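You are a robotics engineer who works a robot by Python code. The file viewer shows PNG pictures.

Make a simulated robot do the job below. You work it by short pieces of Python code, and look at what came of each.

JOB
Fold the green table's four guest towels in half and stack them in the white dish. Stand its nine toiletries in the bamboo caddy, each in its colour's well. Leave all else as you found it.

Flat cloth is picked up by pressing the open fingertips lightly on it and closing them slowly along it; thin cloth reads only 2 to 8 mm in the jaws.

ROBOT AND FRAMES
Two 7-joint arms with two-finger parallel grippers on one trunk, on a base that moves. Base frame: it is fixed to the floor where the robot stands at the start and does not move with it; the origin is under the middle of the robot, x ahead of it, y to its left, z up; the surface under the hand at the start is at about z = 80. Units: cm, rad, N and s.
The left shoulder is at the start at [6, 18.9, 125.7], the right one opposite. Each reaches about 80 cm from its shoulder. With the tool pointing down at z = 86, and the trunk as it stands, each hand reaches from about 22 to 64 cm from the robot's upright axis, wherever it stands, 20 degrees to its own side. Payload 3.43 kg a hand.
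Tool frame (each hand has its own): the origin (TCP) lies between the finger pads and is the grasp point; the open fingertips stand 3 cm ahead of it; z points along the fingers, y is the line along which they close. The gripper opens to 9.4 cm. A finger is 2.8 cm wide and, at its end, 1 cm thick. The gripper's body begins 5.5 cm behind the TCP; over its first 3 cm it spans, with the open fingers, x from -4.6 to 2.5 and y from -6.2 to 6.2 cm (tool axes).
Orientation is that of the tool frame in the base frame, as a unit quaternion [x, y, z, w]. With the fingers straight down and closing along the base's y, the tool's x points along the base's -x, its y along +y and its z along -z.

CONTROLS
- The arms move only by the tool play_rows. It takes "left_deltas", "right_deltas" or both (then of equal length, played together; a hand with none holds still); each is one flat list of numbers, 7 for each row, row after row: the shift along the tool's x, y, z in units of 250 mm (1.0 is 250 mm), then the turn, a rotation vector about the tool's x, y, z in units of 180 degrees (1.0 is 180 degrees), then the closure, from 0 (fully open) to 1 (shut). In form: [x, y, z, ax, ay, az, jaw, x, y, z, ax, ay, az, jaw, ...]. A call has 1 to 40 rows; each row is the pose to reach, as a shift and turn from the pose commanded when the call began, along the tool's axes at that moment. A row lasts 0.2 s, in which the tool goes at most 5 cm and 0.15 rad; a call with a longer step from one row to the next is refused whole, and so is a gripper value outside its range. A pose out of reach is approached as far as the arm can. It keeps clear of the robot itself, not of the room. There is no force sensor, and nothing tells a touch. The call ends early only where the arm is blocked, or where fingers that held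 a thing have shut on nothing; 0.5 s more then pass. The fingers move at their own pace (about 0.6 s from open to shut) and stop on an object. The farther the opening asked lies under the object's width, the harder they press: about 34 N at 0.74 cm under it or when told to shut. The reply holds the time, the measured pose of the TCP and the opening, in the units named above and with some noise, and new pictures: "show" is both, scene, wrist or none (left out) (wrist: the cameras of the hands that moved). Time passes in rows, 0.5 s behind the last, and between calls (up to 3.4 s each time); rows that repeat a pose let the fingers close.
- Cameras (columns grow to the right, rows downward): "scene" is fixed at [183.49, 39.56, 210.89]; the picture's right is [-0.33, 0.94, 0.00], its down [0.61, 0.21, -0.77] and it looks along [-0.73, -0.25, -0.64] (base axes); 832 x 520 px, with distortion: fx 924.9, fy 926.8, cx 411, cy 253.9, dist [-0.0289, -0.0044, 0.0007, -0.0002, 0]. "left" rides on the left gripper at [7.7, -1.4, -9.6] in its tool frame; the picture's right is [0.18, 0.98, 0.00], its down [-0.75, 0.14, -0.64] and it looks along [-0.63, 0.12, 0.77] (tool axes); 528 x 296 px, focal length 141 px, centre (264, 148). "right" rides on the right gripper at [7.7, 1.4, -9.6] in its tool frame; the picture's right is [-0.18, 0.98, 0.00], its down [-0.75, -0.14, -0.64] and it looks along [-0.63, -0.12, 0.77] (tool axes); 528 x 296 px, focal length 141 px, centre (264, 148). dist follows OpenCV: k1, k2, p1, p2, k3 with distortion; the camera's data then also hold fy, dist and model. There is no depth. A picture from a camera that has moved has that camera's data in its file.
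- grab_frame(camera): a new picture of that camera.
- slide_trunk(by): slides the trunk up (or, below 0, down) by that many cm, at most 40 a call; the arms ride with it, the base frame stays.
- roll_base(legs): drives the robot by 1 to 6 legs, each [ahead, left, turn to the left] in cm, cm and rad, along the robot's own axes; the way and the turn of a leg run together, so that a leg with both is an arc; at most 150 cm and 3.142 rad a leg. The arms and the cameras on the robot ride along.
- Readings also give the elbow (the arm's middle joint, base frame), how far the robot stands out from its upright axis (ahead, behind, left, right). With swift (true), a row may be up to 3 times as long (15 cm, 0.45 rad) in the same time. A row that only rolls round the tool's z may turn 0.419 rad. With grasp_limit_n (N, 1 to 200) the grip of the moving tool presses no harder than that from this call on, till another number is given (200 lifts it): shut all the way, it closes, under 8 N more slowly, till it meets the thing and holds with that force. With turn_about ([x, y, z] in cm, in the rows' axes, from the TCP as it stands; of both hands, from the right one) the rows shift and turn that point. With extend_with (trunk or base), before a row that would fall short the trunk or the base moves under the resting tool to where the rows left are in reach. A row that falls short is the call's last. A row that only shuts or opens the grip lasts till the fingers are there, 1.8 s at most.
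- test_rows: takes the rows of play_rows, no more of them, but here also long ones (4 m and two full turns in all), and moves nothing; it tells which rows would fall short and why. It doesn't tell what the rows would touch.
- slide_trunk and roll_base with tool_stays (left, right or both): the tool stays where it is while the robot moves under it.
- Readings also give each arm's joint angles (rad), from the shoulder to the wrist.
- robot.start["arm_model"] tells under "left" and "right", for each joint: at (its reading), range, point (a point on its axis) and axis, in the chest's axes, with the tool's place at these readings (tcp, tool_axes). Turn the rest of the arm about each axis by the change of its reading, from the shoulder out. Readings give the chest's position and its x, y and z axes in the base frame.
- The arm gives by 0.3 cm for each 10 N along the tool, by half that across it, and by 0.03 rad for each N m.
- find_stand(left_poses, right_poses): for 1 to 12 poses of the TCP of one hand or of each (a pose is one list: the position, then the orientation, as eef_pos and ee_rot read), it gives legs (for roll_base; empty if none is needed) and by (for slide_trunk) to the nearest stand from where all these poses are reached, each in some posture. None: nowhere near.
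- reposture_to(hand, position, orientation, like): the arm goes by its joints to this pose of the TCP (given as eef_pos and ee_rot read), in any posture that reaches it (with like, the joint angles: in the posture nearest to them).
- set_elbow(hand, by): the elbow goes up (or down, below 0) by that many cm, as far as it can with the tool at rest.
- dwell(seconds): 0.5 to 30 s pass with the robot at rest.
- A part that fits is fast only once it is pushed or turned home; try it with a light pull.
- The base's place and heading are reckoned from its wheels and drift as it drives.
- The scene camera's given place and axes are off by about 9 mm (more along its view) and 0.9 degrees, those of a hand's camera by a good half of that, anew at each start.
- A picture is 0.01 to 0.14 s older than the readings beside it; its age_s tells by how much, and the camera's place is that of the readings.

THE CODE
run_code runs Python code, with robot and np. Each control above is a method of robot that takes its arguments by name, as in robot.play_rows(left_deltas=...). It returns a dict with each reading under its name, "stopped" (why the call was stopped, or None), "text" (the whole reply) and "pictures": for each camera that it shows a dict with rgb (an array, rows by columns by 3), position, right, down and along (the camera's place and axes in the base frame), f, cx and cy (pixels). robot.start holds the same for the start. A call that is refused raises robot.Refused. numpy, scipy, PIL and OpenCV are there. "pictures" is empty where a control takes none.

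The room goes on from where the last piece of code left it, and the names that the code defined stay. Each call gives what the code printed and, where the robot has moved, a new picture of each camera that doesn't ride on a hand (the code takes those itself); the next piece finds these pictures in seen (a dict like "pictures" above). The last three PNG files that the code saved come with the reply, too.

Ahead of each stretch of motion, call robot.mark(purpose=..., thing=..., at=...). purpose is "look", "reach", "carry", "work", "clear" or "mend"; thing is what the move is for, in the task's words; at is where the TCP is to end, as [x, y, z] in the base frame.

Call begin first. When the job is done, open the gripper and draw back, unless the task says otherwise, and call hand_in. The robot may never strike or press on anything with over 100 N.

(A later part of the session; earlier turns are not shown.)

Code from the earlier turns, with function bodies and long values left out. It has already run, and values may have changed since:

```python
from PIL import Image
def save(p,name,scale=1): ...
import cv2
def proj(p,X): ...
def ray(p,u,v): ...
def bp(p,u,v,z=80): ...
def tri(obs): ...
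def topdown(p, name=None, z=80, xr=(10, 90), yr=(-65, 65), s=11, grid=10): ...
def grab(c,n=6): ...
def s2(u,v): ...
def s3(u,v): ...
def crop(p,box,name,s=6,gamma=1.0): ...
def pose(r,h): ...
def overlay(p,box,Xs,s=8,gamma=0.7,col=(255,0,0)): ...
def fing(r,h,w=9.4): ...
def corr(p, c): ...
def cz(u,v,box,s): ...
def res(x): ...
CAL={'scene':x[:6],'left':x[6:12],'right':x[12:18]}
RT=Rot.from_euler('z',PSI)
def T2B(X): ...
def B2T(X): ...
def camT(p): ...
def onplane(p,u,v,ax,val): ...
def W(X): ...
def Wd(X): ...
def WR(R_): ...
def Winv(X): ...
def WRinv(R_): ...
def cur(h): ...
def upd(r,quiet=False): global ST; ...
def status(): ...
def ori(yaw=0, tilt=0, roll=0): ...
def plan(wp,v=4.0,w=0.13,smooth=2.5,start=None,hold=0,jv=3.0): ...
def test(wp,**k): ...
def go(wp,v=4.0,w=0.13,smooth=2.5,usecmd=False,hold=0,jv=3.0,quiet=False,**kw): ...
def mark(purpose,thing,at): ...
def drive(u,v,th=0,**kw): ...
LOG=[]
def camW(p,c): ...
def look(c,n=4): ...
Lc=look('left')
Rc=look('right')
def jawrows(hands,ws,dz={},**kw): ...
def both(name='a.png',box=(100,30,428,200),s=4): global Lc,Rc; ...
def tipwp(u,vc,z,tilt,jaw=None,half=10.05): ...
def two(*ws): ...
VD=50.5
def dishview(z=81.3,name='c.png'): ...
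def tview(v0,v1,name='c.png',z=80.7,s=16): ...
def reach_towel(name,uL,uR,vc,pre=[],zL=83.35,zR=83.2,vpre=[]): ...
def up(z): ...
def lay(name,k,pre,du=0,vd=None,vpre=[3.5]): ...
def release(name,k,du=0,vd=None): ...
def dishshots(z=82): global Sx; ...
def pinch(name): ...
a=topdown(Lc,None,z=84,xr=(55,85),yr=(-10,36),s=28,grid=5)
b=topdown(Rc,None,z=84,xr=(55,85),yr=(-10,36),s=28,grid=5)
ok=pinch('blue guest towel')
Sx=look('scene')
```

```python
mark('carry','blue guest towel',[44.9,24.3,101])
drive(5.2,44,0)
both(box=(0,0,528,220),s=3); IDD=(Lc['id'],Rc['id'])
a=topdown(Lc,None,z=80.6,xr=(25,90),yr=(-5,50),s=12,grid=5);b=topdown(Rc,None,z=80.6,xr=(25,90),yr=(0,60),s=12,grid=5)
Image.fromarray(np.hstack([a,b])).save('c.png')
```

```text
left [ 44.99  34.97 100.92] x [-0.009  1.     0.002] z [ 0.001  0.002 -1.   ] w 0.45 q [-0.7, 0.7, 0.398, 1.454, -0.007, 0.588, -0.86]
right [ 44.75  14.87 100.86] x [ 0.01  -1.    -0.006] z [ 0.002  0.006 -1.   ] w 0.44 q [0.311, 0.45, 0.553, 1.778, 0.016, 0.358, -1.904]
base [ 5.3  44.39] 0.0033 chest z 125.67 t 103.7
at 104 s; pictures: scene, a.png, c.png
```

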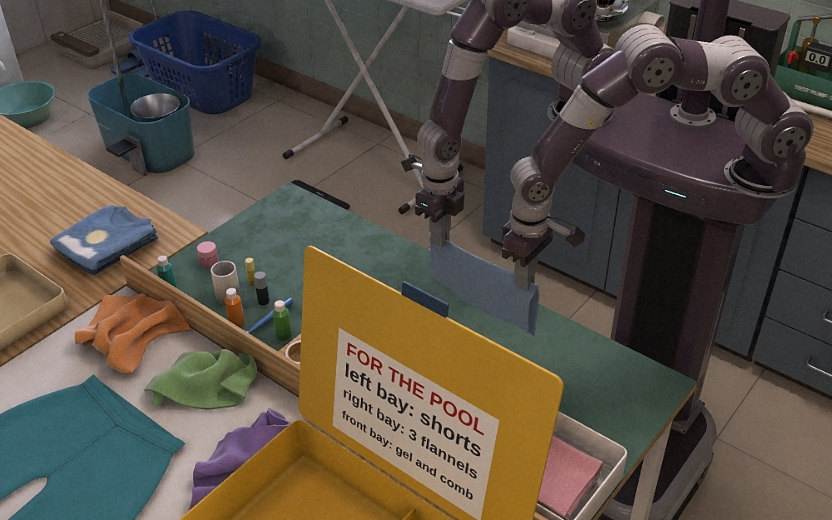

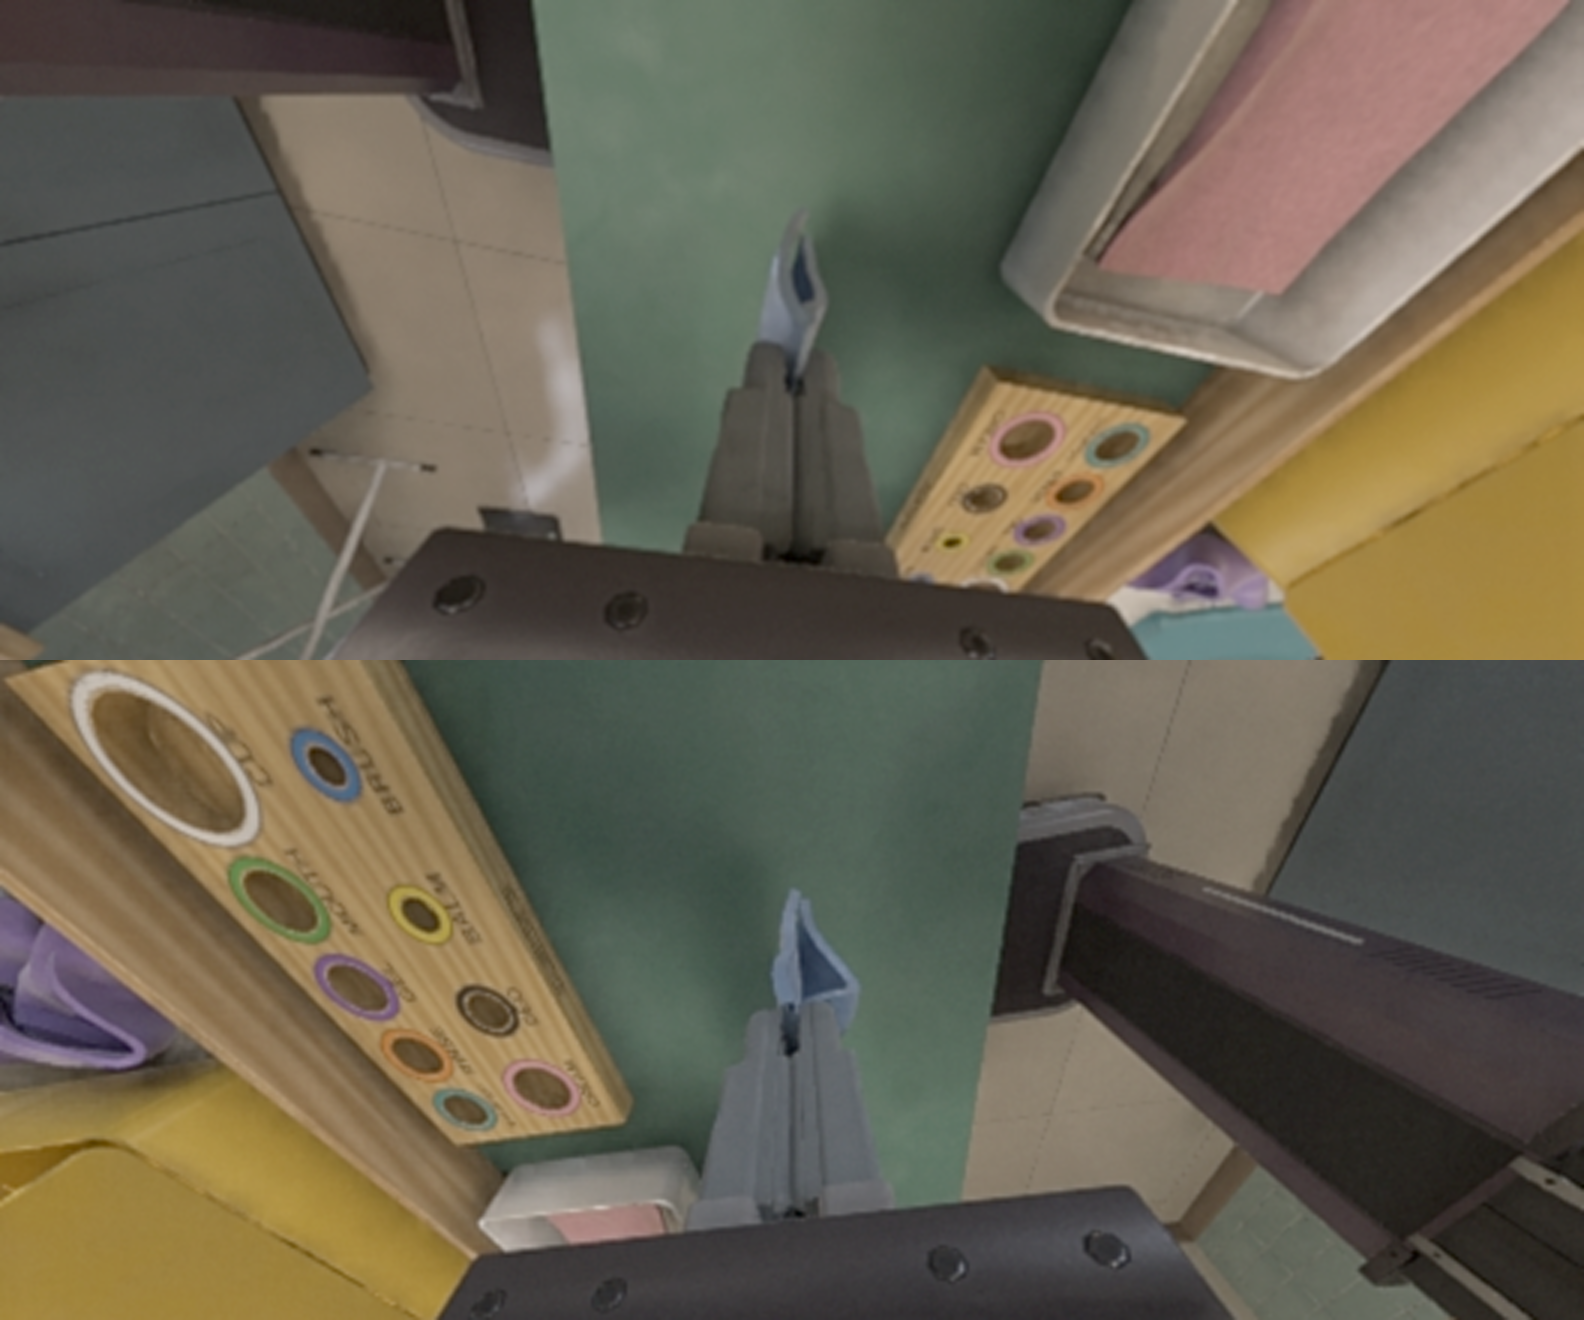

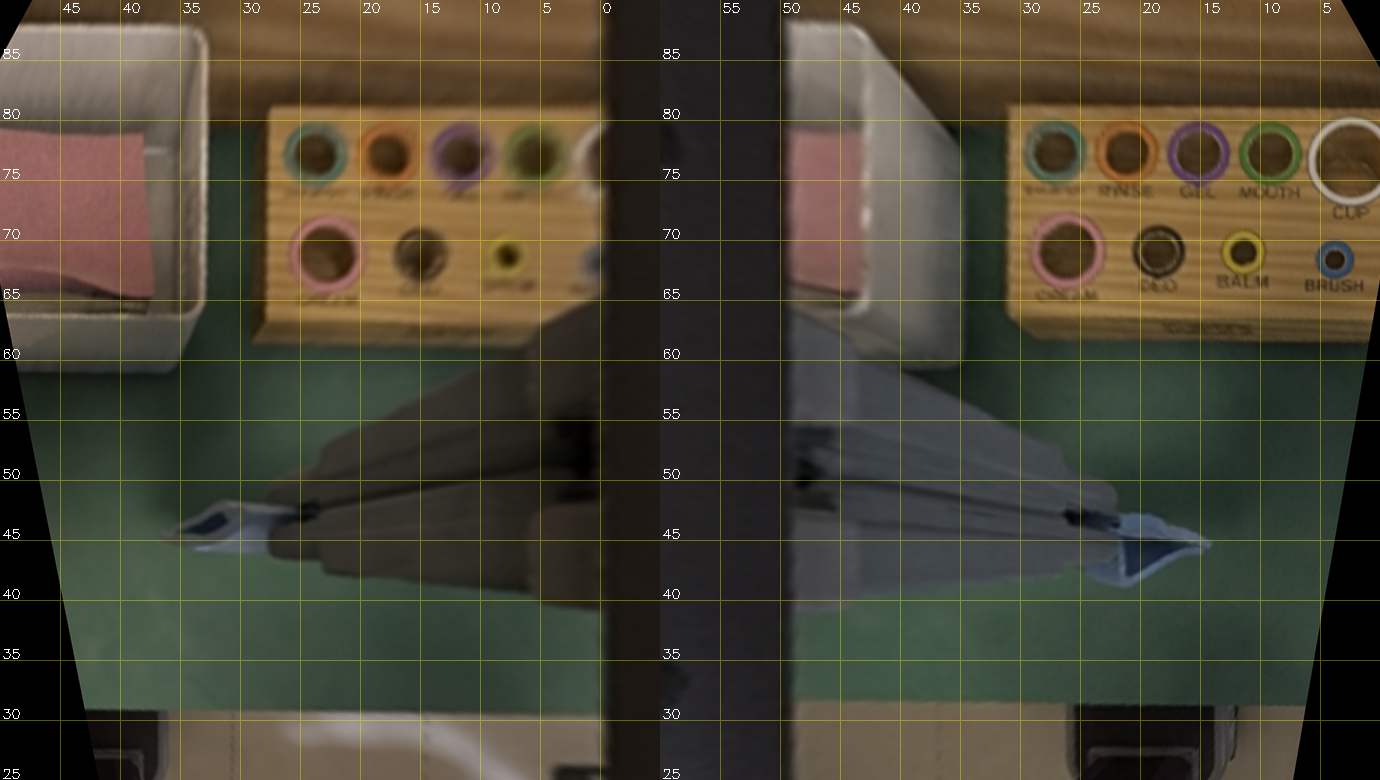

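```python
dz=3.3
mark('carry','blue guest towel',[63.5,VD,88.5])
r=go(two(tipwp(53,36,101.3,10),tipwp(69,VD,101.3,26),tipwp(73.7,VD,100,30),tipwp(74.2,VD,94.3+dz,30),tipwp(74.2,VD,92.4+dz,30),tipwp(72.0,VD,89.8+dz,27),tipwp(68.2,VD,86.1+dz,22),tipwp(64.4,VD,82.3+dz,18)),
       v=[3.5,3.5,2,1.2,1.2,1.5,1.8,1.5],smooth=2.5)
dishshots(84.5)
```

```text
left [63.46 60.57 88.44] x [0.003 1.    0.   ] z [ 0.316 -0.001 -0.949] w 0.44 q [-0.061, 1.098, 0.407, 1.162, -0.117, 0.154, -1.405]
right [63.52 40.5  88.44] x [ 0.    -1.    -0.002] z [ 0.316  0.002 -0.949] w 0.43 q [-0.316, 1.145, 0.421, 1.004, -0.363, 0.283, -0.916]
base [ 5.31 44.4 ] 0.0033 chest z 125.66 t 109.7
at 110 s; pictures: scene, a.png, b.png, c.png
```

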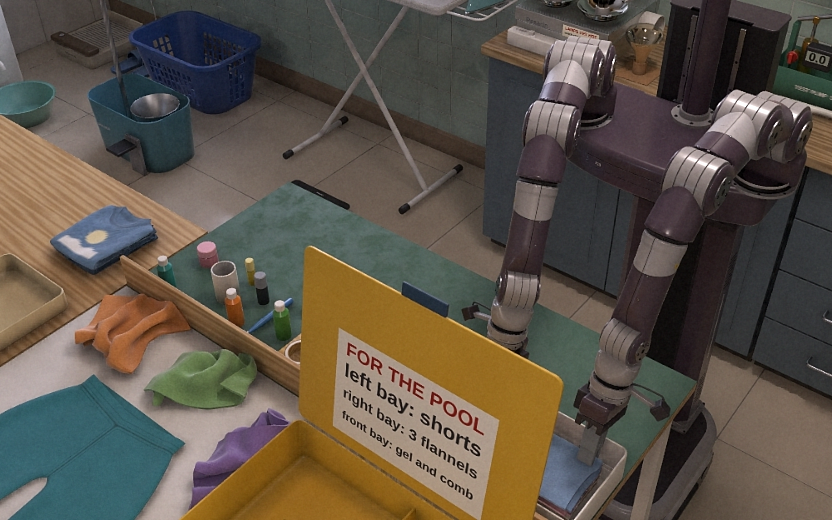

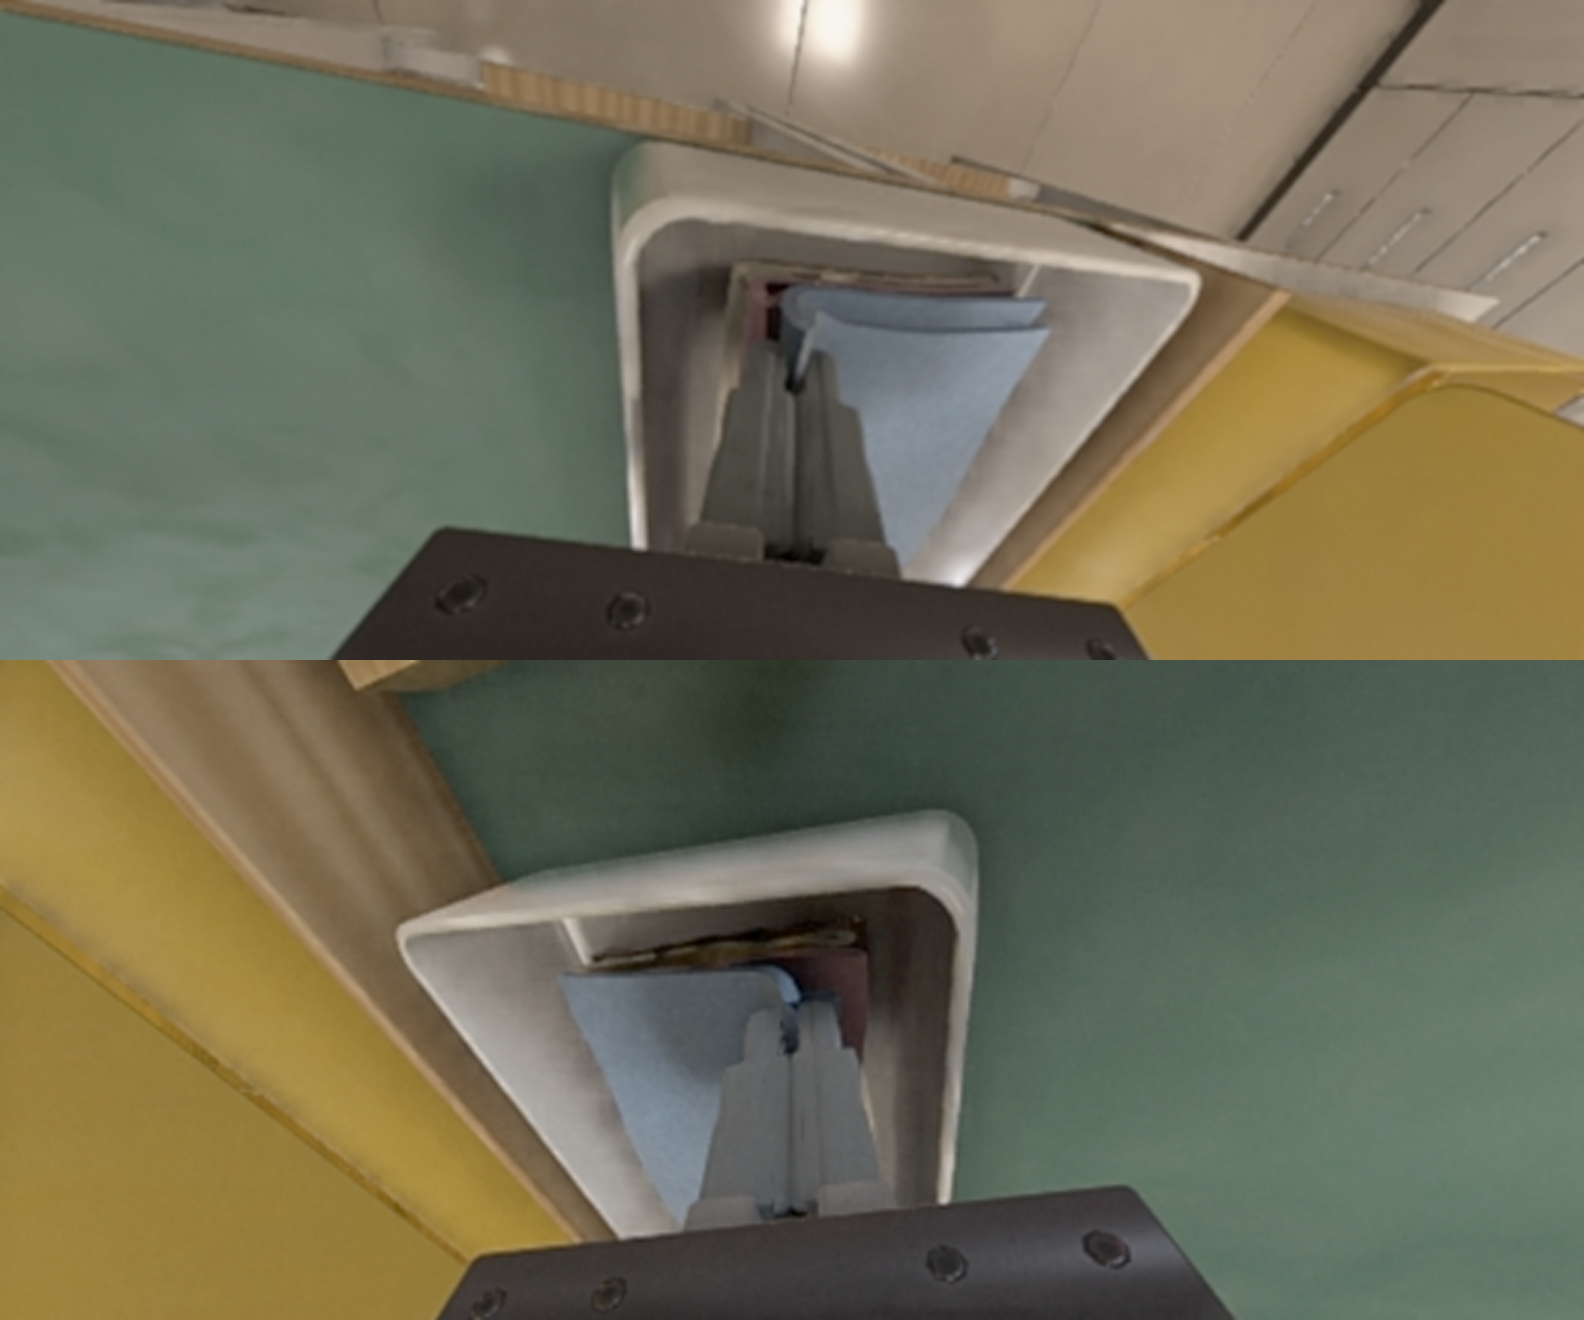

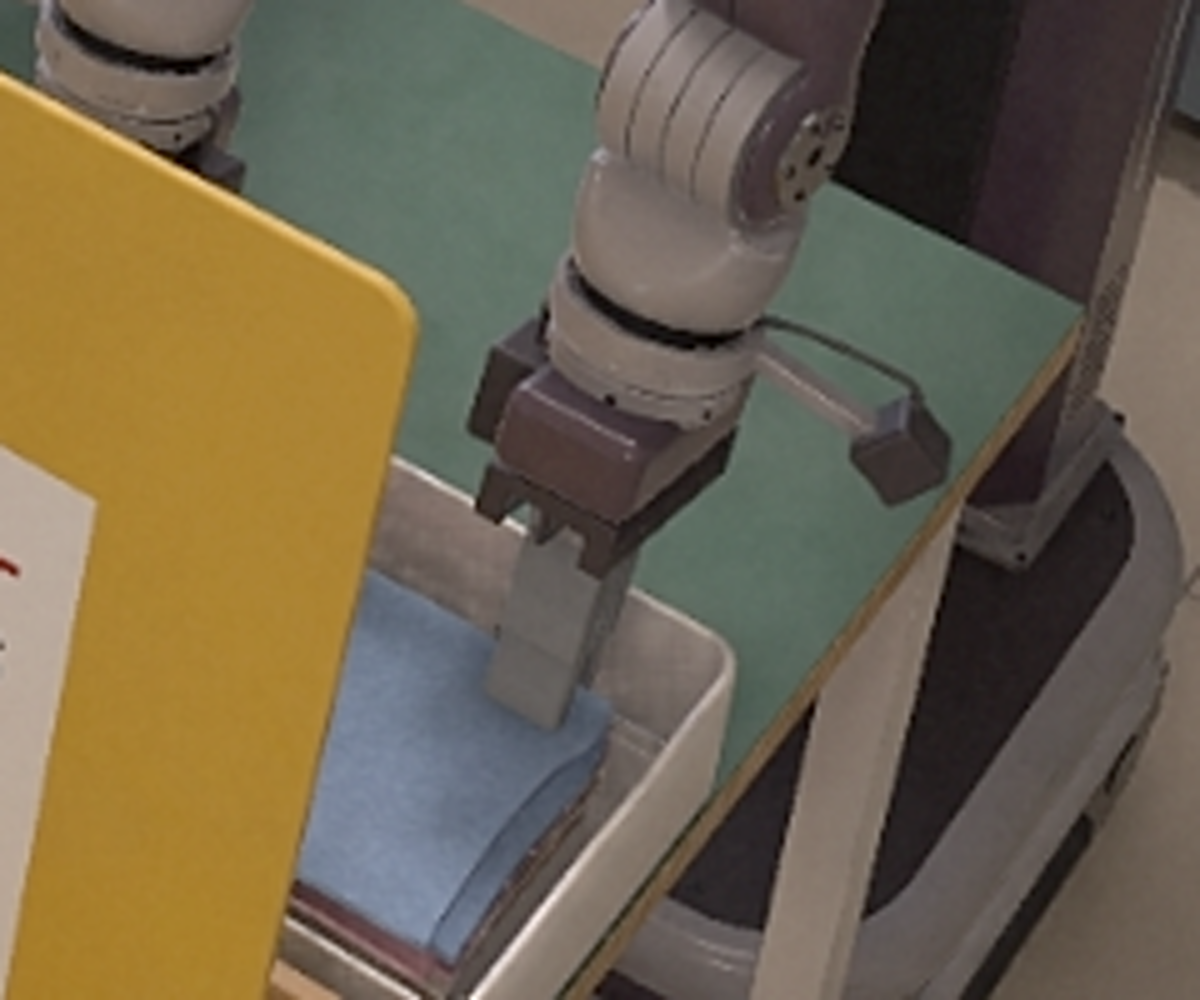

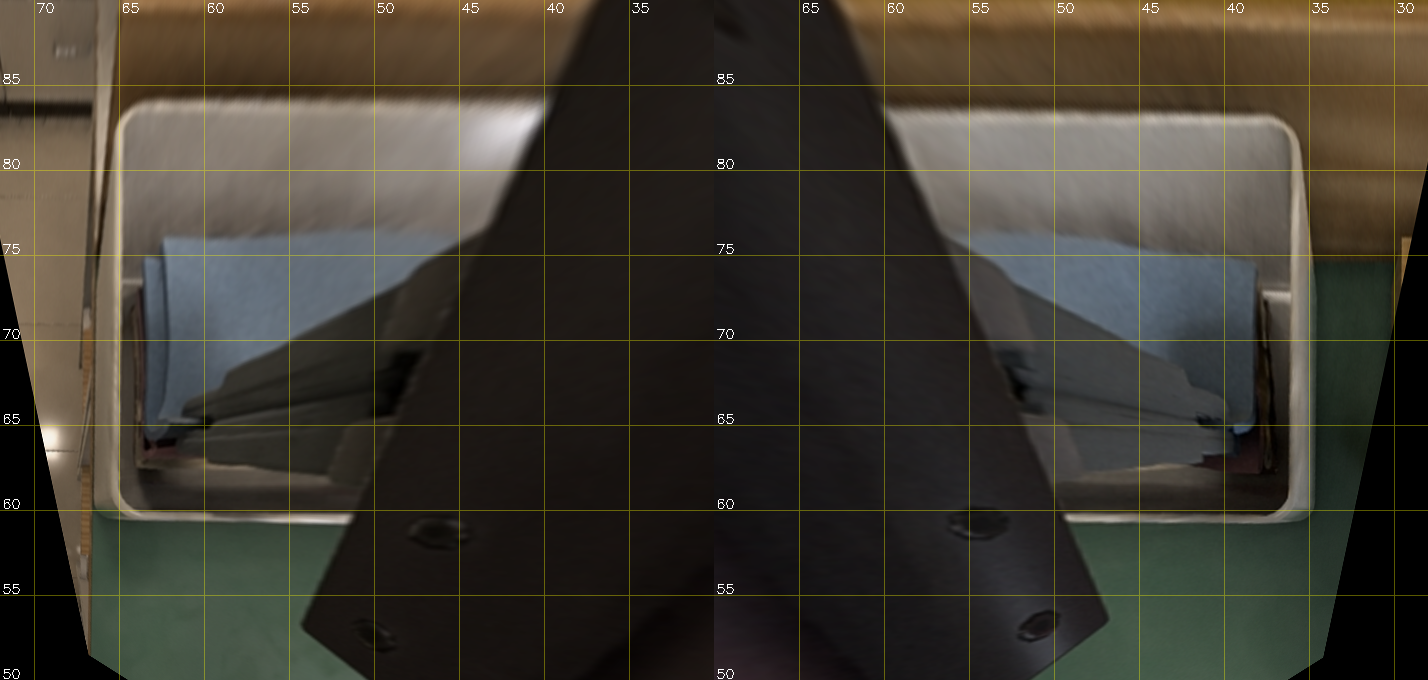

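```python
mark('clear','blue guest towel',[61,VD,96])
go(two(tipwp(64.2,VD,82.2+dz,18,2.6),tipwp(64.2,VD,82.3+dz,18,2.6),tipwp(64.0,VD,86+dz,14,2.6),tipwp(61,VD,93.5,6,4.5)),v=[0.5,0.1,2,3],smooth=1.5,jv=1.5)
dishshots(84.5)
```

```text
left [60.8  60.41 96.54] x [-0.005  1.    -0.001] z [ 0.096 -0.001 -0.995] w 4.51 q [-0.063, 0.925, 0.323, 1.269, -0.012, 0.527, -1.497]
right [60.7  40.28 96.51] x [ 0.003 -1.     0.   ] z [ 0.095  0.    -0.996] w 4.53 q [-0.302, 0.977, 0.319, 1.143, -0.051, 0.607, -1.227]
base [ 5.31 44.4 ] 0.0033 chest z 125.66 t 112.4
at 112 s; pictures: scene, a.png, b.png, c.png
```

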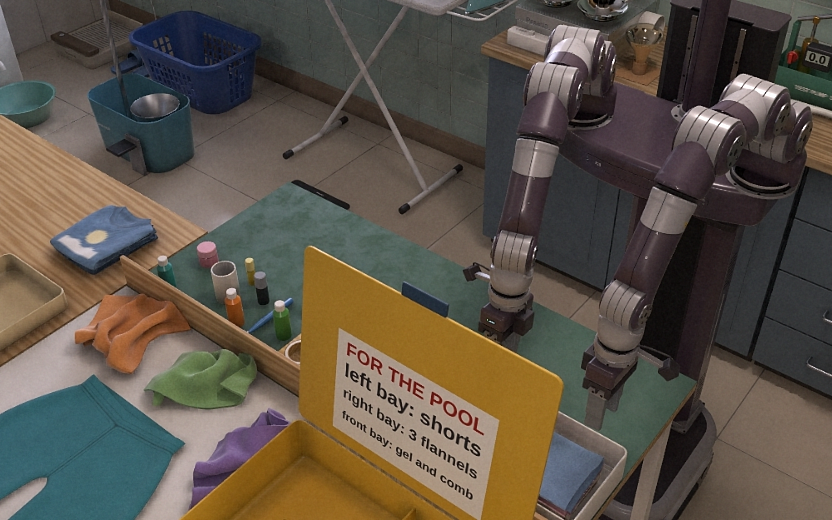

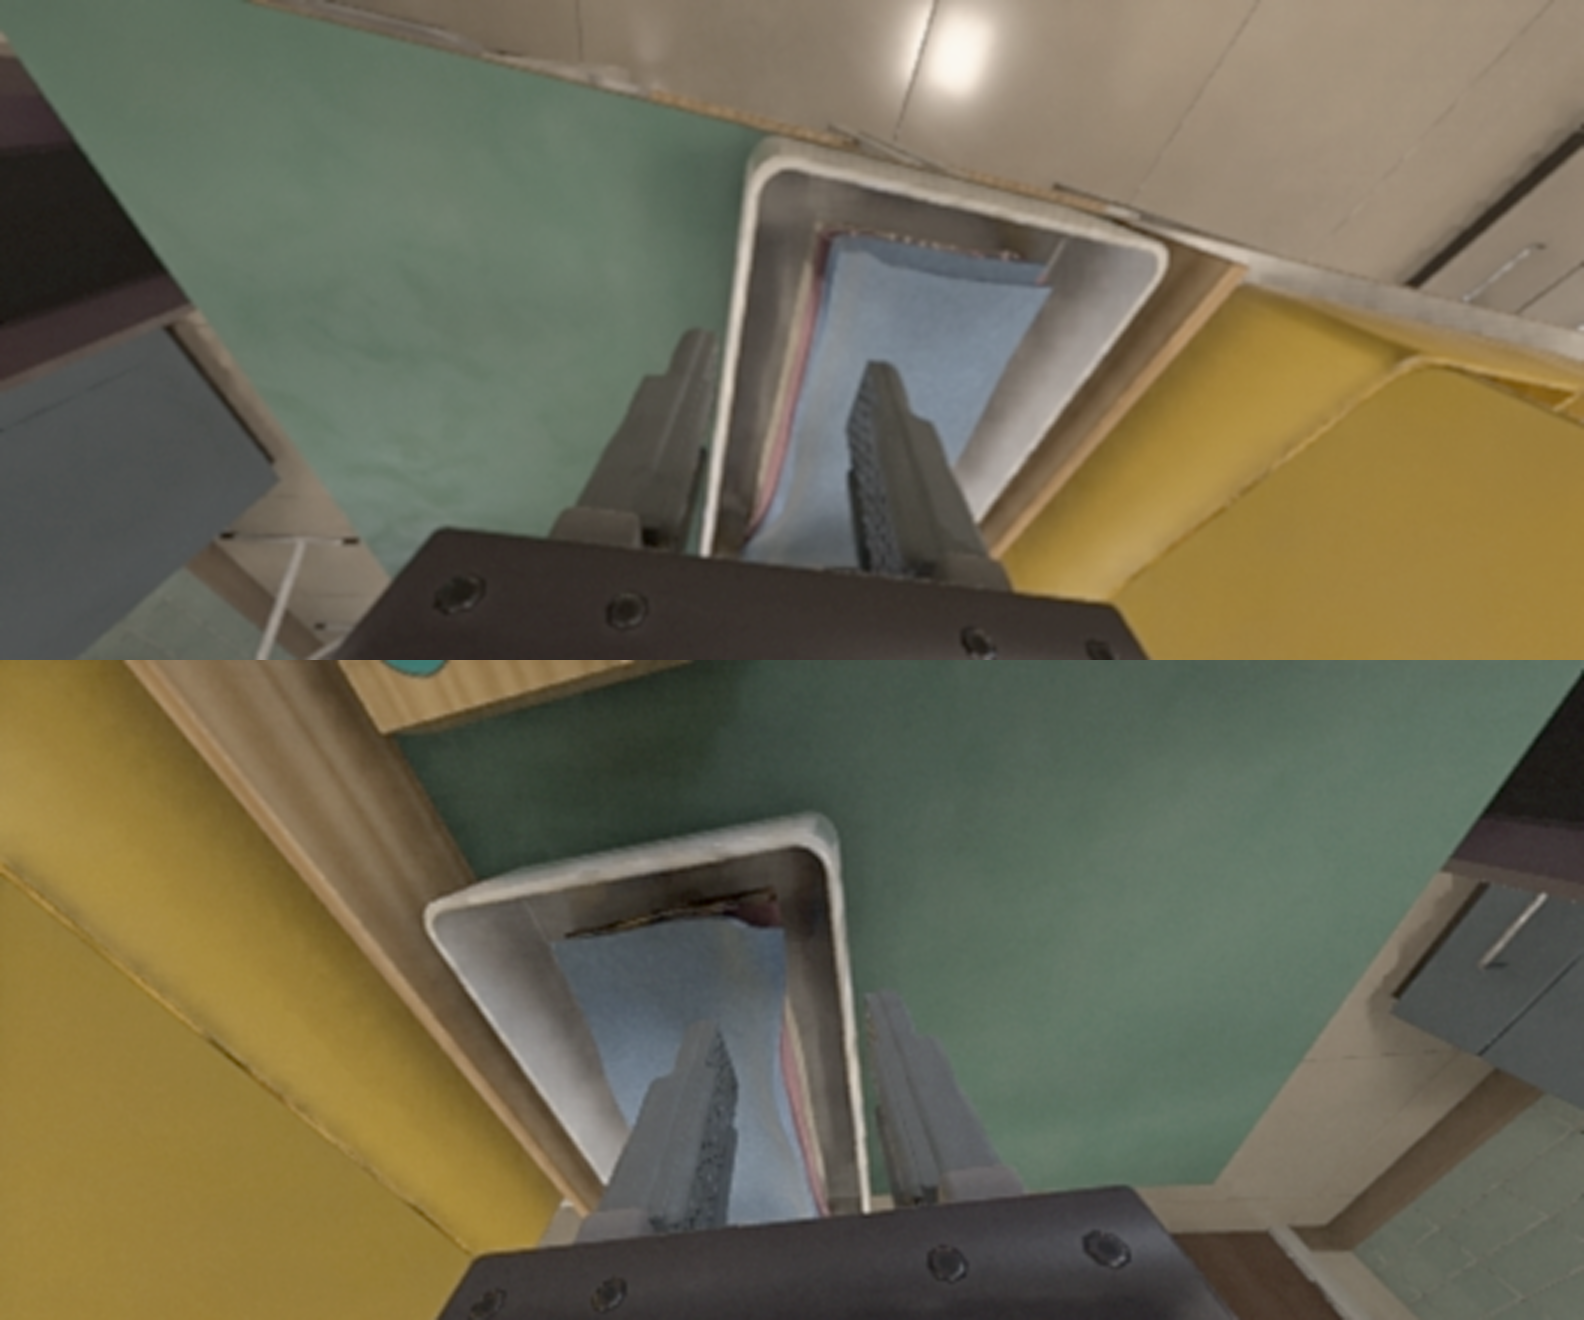

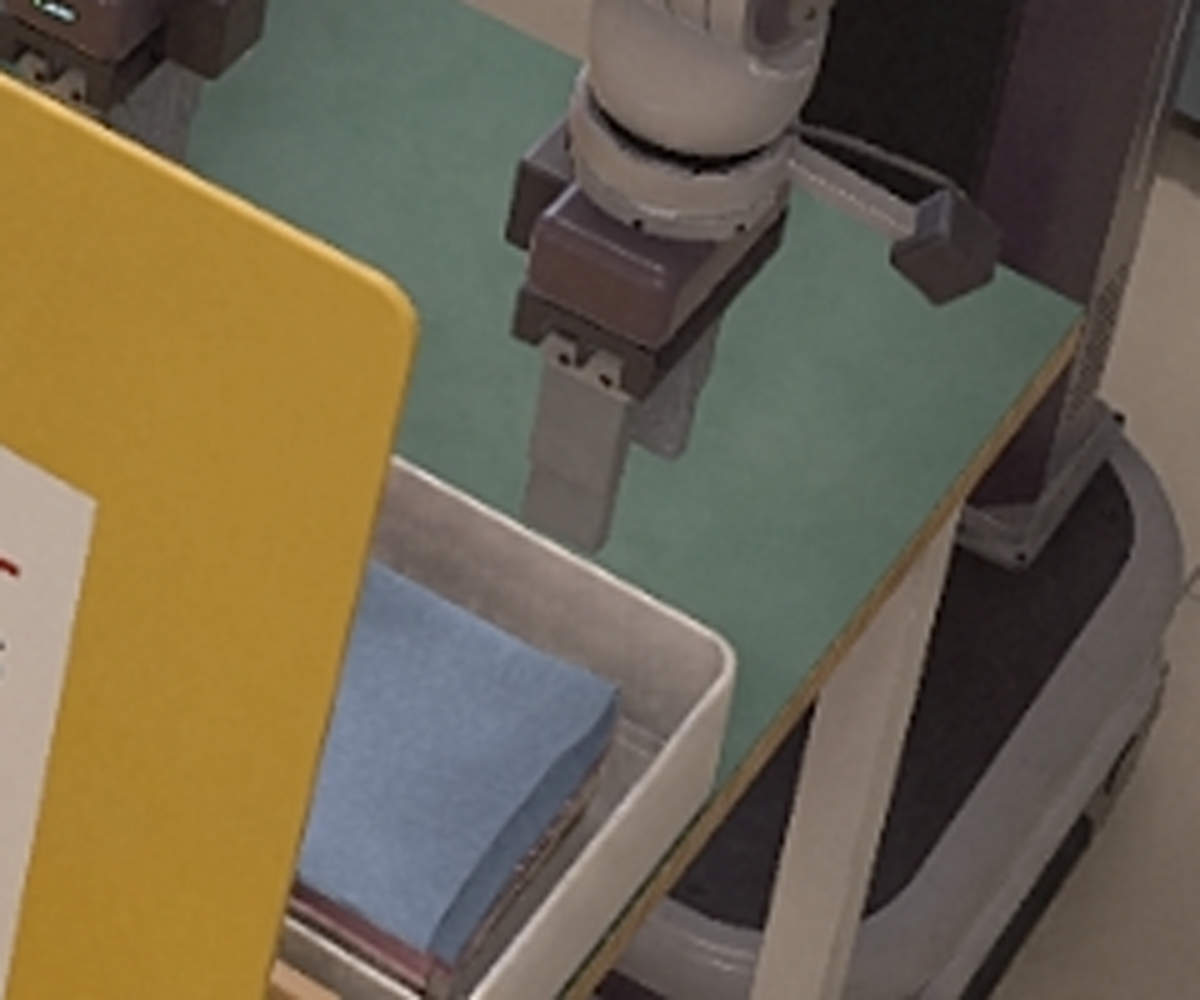

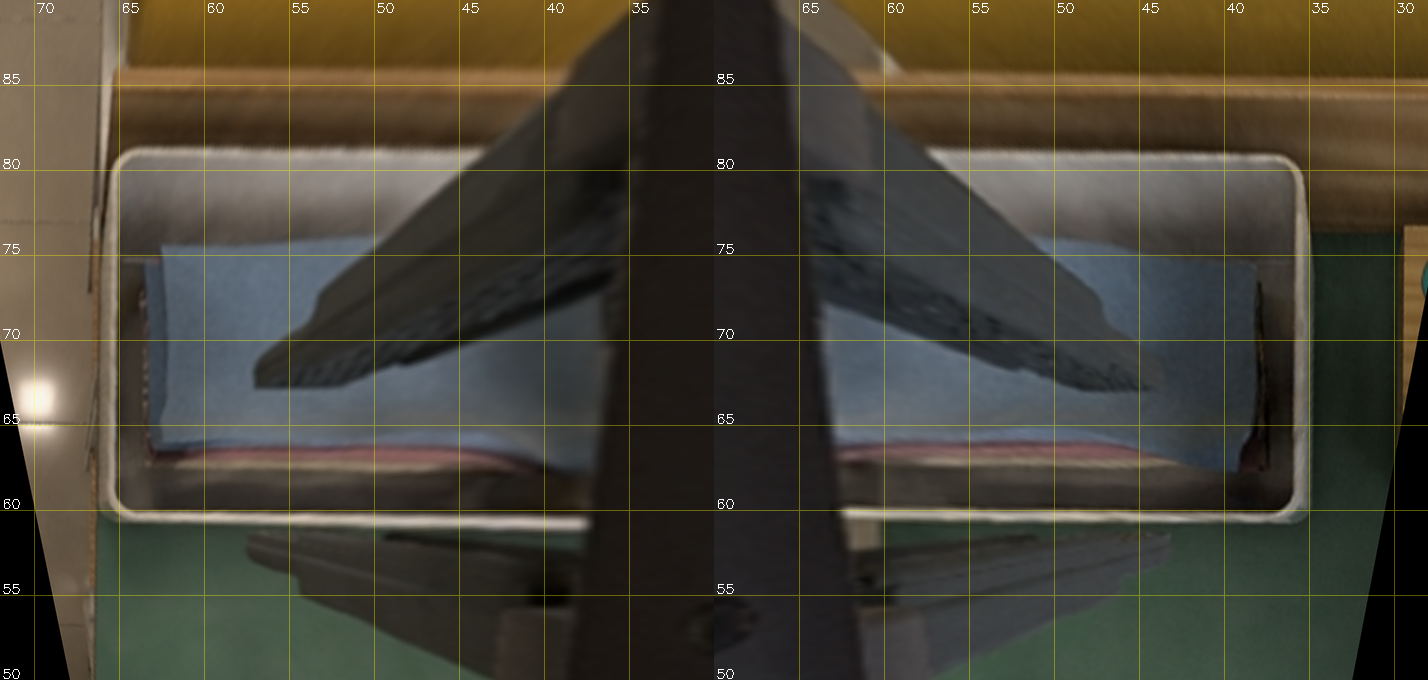

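```python
from scipy.ndimage import map_coordinates, gaussian_filter1d
def view(i,cal=None):
    e=LOG[i]; c=e['c']; q=corr(e['raw'],(cal or CAL)[c]); q=camT(q); q['id']=i; q['c']=c
    if c!='scene':
        t,R_=pose(e['st'],c); q['t']=B2T(t); q['R']=RT.inv()*R_; q['w']=e['st'][c+'_gripper_width']
    return q
def gmask(q,dil=2):
    m=np.zeros(q['rgb'].shape[:2],np.uint8)
    if q['c']=='scene': return m>0
    def hull(P_):
        uv=proj(q,q['t']+q['R'].apply(np.array(P_,float))); uv=uv[uv[:,0]>-9000]
        cv2.fillConvexPoly(m,cv2.convexHull(np.clip(uv,-3000,3000).round().astype(np.int32)),1)
    hw=q['w']/2+0.1
    for s in(-1,1):
        hull([[x,s*y,z] for x in(-1.45,1.45) for y in(hw,hw+1.05) for z in(3.05,-5.5)])
        hull([[x,s*y,z] for x in(-1.45,1.45) for y in(hw,hw+1.9) for z in(0.6,-5.5)])
        hull([[x,s*y,z] for x in(-1.6,1.6) for y in(hw+0.3,hw+2.1) for z in(-4.6,-6)])
    poly=np.array([[146,175],[372,200],[403,251],[420,296],[60,296],[101,230]]) if q['c']=='left' else np.array([[160,196],[378,174],[419,229],[470,296],[100,296],[129,246]])
    cv2.fillPoly(m,[poly],1)
    return cv2.dilate(m,np.ones((2*dil+1,2*dil+1),np.uint8))>0
def edges(q,uv,n,rng=2.5,mask=None,prior=2.0):
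    im=q['rgb'].astype(float); s=np.arange(-rng-1.5,rng+1.51,0.25); t=np.stack([-n[:,1],n[:,0]],1)
    prof=0
    for dt in(-0.7,0,0.7):
        X=uv[:,None,:]+s[None,:,None]*n[:,None,:]+dt*t[:,None,:]
        prof=prof+np.stack([map_coordinates(im[...,c],[X[...,1],X[...,0]],order=3,mode='nearest') for c in range(3)],-1)/3
    g=gaussian_filter1d(prof,1.5,axis=1,order=1)*4
    lum=g.mean(-1,keepdims=True); G=np.sqrt((lum[...,0]**2)+4*((g-lum)**2).mean(-1))
    sc=G*np.exp(-0.5*(s/prior)**2)*(np.abs(s)<=rng)
    ismax=np.zeros_like(G,bool); ismax[:,1:-1]=(G[:,1:-1]>=G[:,:-2])&(G[:,1:-1]>=G[:,2:])
    k=np.argmax(sc*ismax,1); k=np.clip(k,1,len(s)-2); i=np.arange(len(k))
    a,b,c=G[i,k-1],G[i,k],G[i,k+1]; off=s[k]+0.25*0.5*(a-c)/np.minimum(a-2*b+c,-1e-6)
    H,Wd_=im.shape[:2]; ok=(uv[:,0]>3)&(uv[:,0]<Wd_-4)&(uv[:,1]>3)&(uv[:,1]<H-4)&(b>3)&(np.abs(off)<=rng)
    if mask is not None: ok&=~mask[np.clip(uv[:,1].round().astype(int),0,H-1),np.clip(uv[:,0].round().astype(int),0,Wd_-1)]
    return off,b,ok
def circ(q,c,r,th):
    P_=np.array(c)+r*np.stack([np.cos(th),np.sin(th),0*th],1); uv=proj(q,P_)
    d=proj(q,np.array(c)+r*np.stack([np.cos(th+.01),np.sin(th+.01),0*th],1))-uv
    n=np.stack([d[:,1],-d[:,0]],1); n/=np.linalg.norm(n,axis=1,keepdims=True)+1e-12
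    n*=np.sign(np.sum(n*(uv-proj(q,c)),1))[:,None]
    return uv,n
RING={'white':[73.35,2.87,3.25],'green':[73.9,8.9,2.33],'purple':[73.98,14.3,2.33],'orange':[74.08,19.7,2.33],'teal':[74.15,25.1,2.33],'blue':[65.96,4.06,1.4],'yellow':[66.5,10.94,1.63],'black':[66.6,17.36,1.94],'pink':[66.7,24.24,2.8]}
ZC=83.3
TH=np.linspace(0,2*np.pi,36,endpoint=False)
VIS=[]
for i,e in enumerate(LOG):
    if e['c']=='scene': continue
    q=view(i); m=gmask(q); cnt=0
    for k,(u,v,r_) in RING.items():
        uv=proj(q,[u,v,ZC]).round().astype(int)
        if 0<uv[0]<528 and 0<uv[1]<296 and not m[uv[1],uv[0]]: cnt+=1
    if cnt>=2: VIS.append(i); print(i,e['c'],q['t'].round(1),cnt,B2T([*e['st']['robot x, y, heading'][:2],0]).round(1))
def sheet(ims,cols=4):
    h=max(a.shape[0] for a in ims);w=max(a.shape[1] for a in ims); rows=(len(ims)+cols-1)//cols
    o=np.zeros((rows*h,cols*w,3),np.uint8)
    for j,a in enumerate(ims): o[j//cols*h:j//cols*h+a.shape[0],j%cols*w:j%cols*w+a.shape[1]]=a
    return o
def ringview(q,s=14,z=None):
    im=topdown(q,None,z=z or ZC,xr=(60,80),yr=(-3,31),s=s,grid=0).copy()
    for k,(u,v,r_) in RING.items(): cv2.circle(im,(int((31-v)*s*16),int((80-u)*s*16)),int(r_*s*16),(255,255,255),1,cv2.LINE_AA,4)
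    cv2.putText(im,str(q['id']),(3,14),0,0.5,(255,255,0),1); return im
Image.fromarray(sheet([ringview(view(i)) for i in VIS],3)).save('a.png')
```

```text
1 left [42.6 11.7 99.6] 4 [0.3 0.  0. ]
3 left [ 49.6 -14.3  99.6] 2 [  5.7 -10.1   0. ]
4 right [ 32.6 -41.8 102.7] 8 [  5.7 -10.1   0. ]
14 left [ 43.8  34.7 102.5] 7 [ 5.  43.9  0. ]
15 right [ 44.   14.7 102.6] 9 [ 5.  43.9  0. ]
40 left [45.1 34.5 83.7] 3 [ 5.1 43.5  0. ]
41 right [44.6 14.4 83.4] 5 [ 5.1 43.5  0. ]
42 left [ 45.   34.6 101. ] 7 [ 5.1 43.5  0. ]
43 right [ 44.6  14.5 100.9] 9 [ 5.1 43.5  0. ]
51 left [61.1 33.2 95. ] 3 [ 5.3 16.7  0. ]
52 right [60.9 13.1 95. ] 7 [ 5.3 16.7  0. ]
53 left [45.   7.  83.7] 3 [ 5.3 16.7  0. ]
55 left [ 45.    7.2 100.9] 7 [ 5.3 16.7  0. ]
56 right [ 44.6 -12.9 100.9] 5 [ 5.3 16.7  0. ]
58 left [ 45.   35.  100.9] 7 [ 5.3 44.4  0. ]
59 right [ 44.8  14.9 100.9] 9 [ 5.3 44.4  0. ]
at 112 s; pictures: a.png
```

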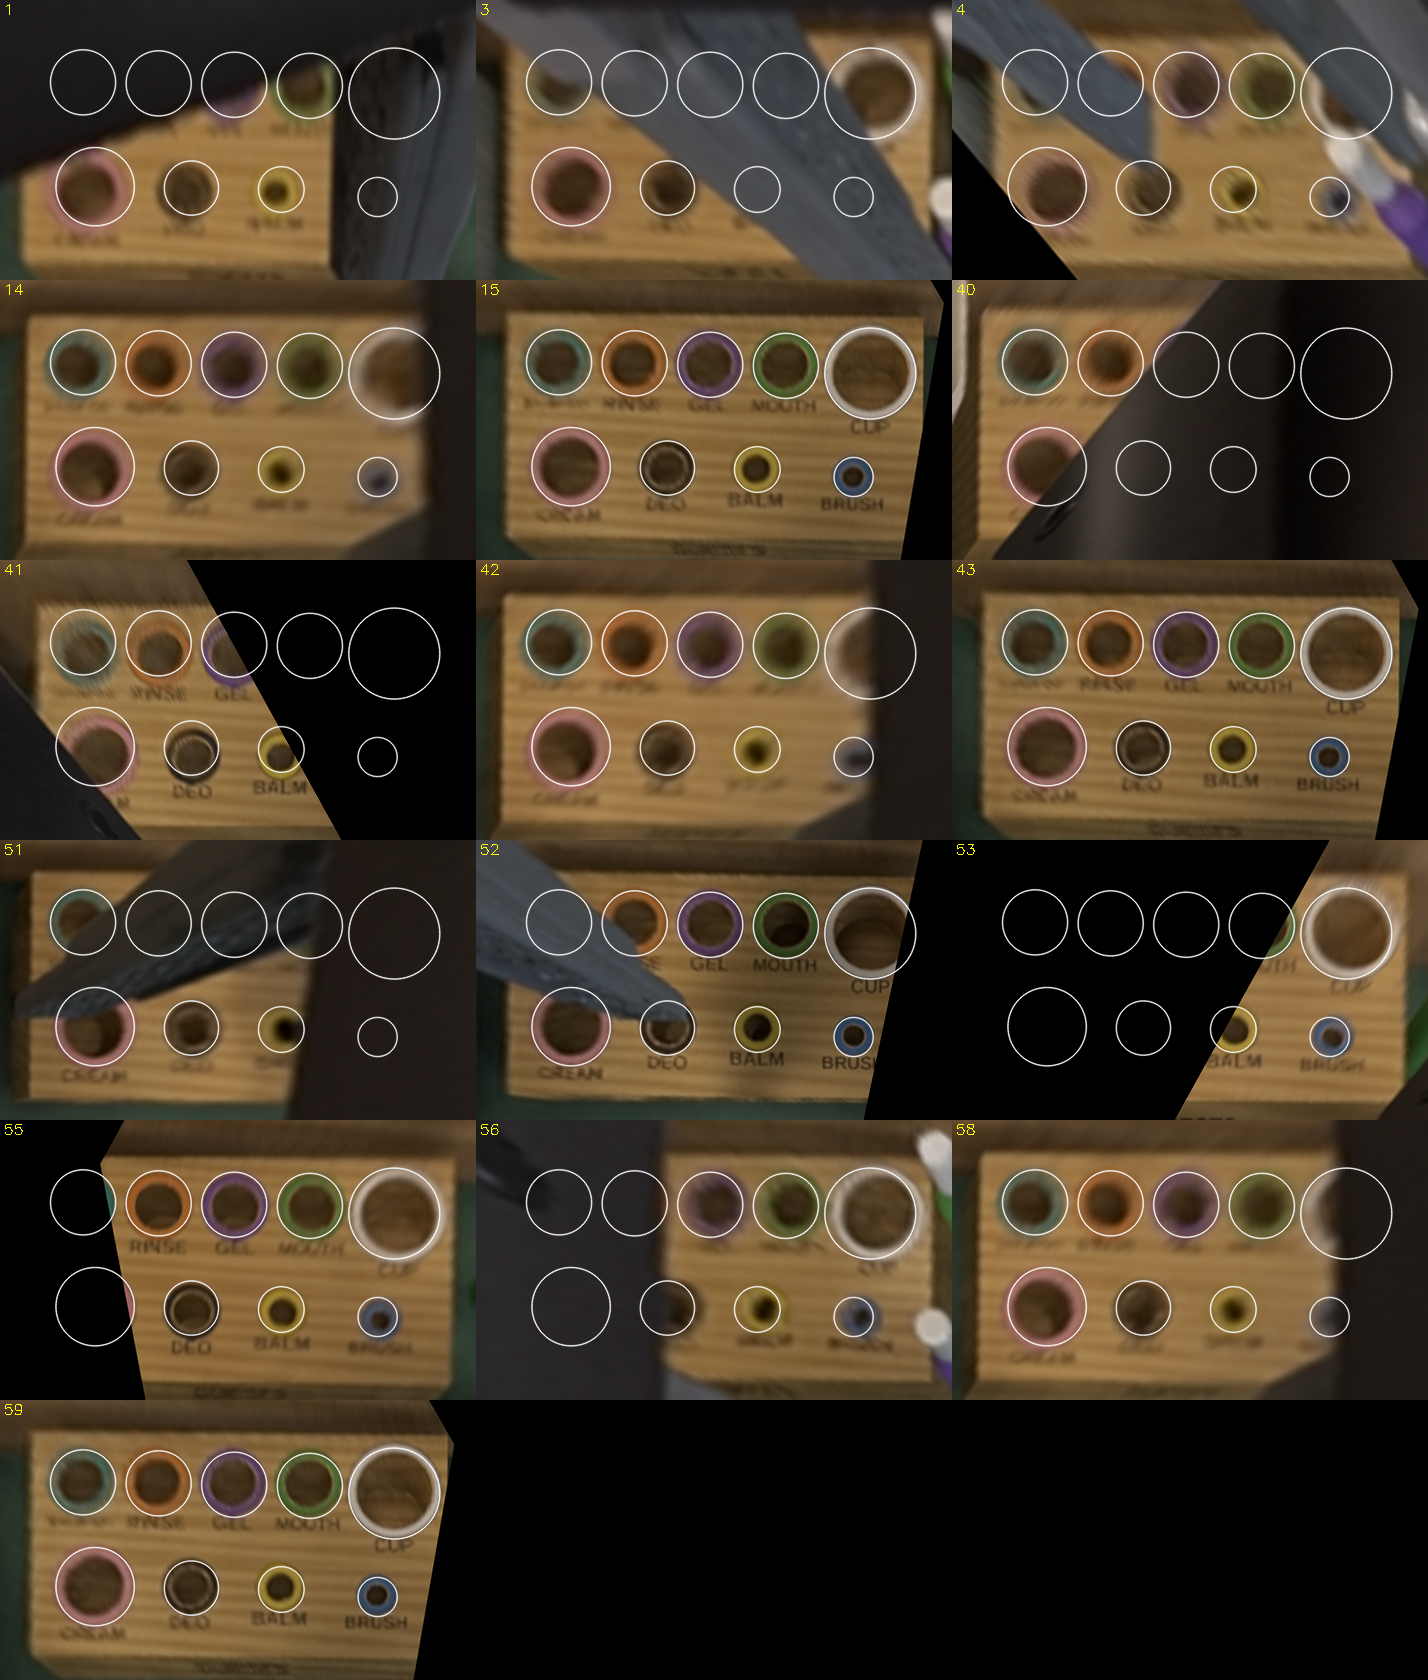

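```python
ZTB=80.4
# parts: (radius, z0, z1, bottom arc seen, top circle seen)
BOT=[(1.45,0,7.0,1,0),(0.95,7.8,9.3,0,1)]
ITEM={'purple':dict(p=[60.2,-5.6],parts=BOT),'green':dict(p=[70.3,-5.5],parts=BOT),'orange':dict(p=[73.4,-15.8],parts=BOT),'teal':dict(p=[75.0,-35.6],parts=BOT),
 'black':dict(p=[65.5,-16.3],parts=[(1.1,0,4.2,1,0),(1.15,4.2,7.0,0,1)]),'yellow':dict(p=[62.5,-22.5],parts=[(0.8,0,3.7,1,0),(0.85,3.7,6.0,0,1)]),
 'white':dict(p=[68.8,-23.9],parts=[(2.45,0,8.3,1,1)]),'pink':dict(p=[63.4,-36.2],parts=[(1.85,0,2.4,1,0),(1.9,2.4,3.9,0,1)])}
def cylpts(q,base,parts,ax=(0,0,1),ns=8):
    base=np.array(base,float); ax=np.array(ax,float); ax/=np.linalg.norm(ax)
    d=q['position']-base; d=d-ax*(d@ax); D=np.linalg.norm(d); e1=d/D; e2=np.cross(ax,e1)
    P_=[];T_=[];O_=[];tag=[]
    for j,(r_,z0,z1,bot,top) in enumerate(parts):
        a=np.arccos(min(r_/D,0.999))
        def add(th,z,tan,t):
            rad=np.cos(th)*e1+np.sin(th)*e2
            P_.append(base+ax*z+r_*rad); T_.append(ax if tan=='z' else np.cross(ax,rad)); O_.append(base+ax*z); tag.append(t+str(j))
        for s in(-1,1):
            for z in np.linspace(z0,z1,max(3,int(ns*(z1-z0)/5))+2)[1:-1]: add(s*a,z,'z','s')
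        if bot:
            for th in np.linspace(-a,a,13)[1:-1]: add(th,z0,'t','b')
        if top:
            for th in np.linspace(a,2*np.pi-a,13)[1:-1]: add(th,z1,'t','t')
    P_=np.array(P_); uv=proj(q,P_); t=proj(q,P_+0.01*np.array(T_))-uv; n=np.stack([t[:,1],-t[:,0]],1); n/=np.linalg.norm(n,axis=1,keepdims=True)+1e-12
    n*=np.sign(np.sum(n*(uv-proj(q,np.array(O_))),1))[:,None]
    return uv,n,np.array(tag)
def draw(q,uvs,box=None,s=6,pad=8,gamma=0.7,cols=[(255,0,0),(0,255,255),(255,255,0)],size=None):
    A=np.vstack(uvs); A=A[A[:,0]>-9000]; H,Wd_=q['rgb'].shape[:2]
    if box is None: box=(int(np.clip(A[:,0].min()-pad,0,Wd_-10)),int(np.clip(A[:,1].min()-pad,0,H-10)),int(np.clip(A[:,0].max()+pad,10,Wd_)),int(np.clip(A[:,1].max()+pad,10,H)))
    if size: s=max(1,min(size[0]//(box[2]-box[0]),size[1]//(box[3]-box[1])))
    im=crop(q,box,None,s,gamma).copy()
    for j,U in enumerate(uvs):
        for u,v in U:
            if abs(u)<2000 and abs(v)<2000: cv2.circle(im,(int(((u-box[0]+.5)*s-.5)*16),int(((v-box[1]+.5)*s-.5)*16)),24,cols[j%len(cols)],-1,cv2.LINE_AA,4)
    return im
for i,e in enumerate(LOG[:14]): print(i,e['c'],view(i).get('t',np.zeros(3)).round(1))
def allitems(q): return np.vstack([cylpts(q,[*d['p'],ZTB],d['parts'])[0] for d in ITEM.values()])
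Image.fromarray(draw(view(0),[allitems(view(0))],(145,230,305,350),9)).save('a.png')
Image.fromarray(draw(view(56),[allitems(view(56))],(10,0,230,180),7)).save('b.png')
Image.fromarray(sheet([draw(view(5),[allitems(view(5))],(360,90,528,270),5),draw(view(6),[allitems(view(6))],(0,90,168,270),5)],2)).save('c.png')
```

```text
0 scene [0. 0. 0.]
1 left [42.6 11.7 99.6]
2 right [ 36.5 -20.  102.7]
3 left [ 49.6 -14.3  99.6]
4 right [ 32.6 -41.8 102.7]
5 left [ 44.2 -19.6  87.6]
6 right [ 44.2 -39.7  87.6]
7 left [ 44.2 -19.7  83.7]
8 right [ 44.1 -39.9  83.4]
9 left [ 44.3 -19.9  83.7]
10 right [ 44.2 -39.9  83.4]
11 left [ 44.3 -19.8 102.5]
12 right [ 44.2 -39.8 102.5]
13 scene [0. 0. 0.]
at 112 s; pictures: a.png, b.png, c.png
```

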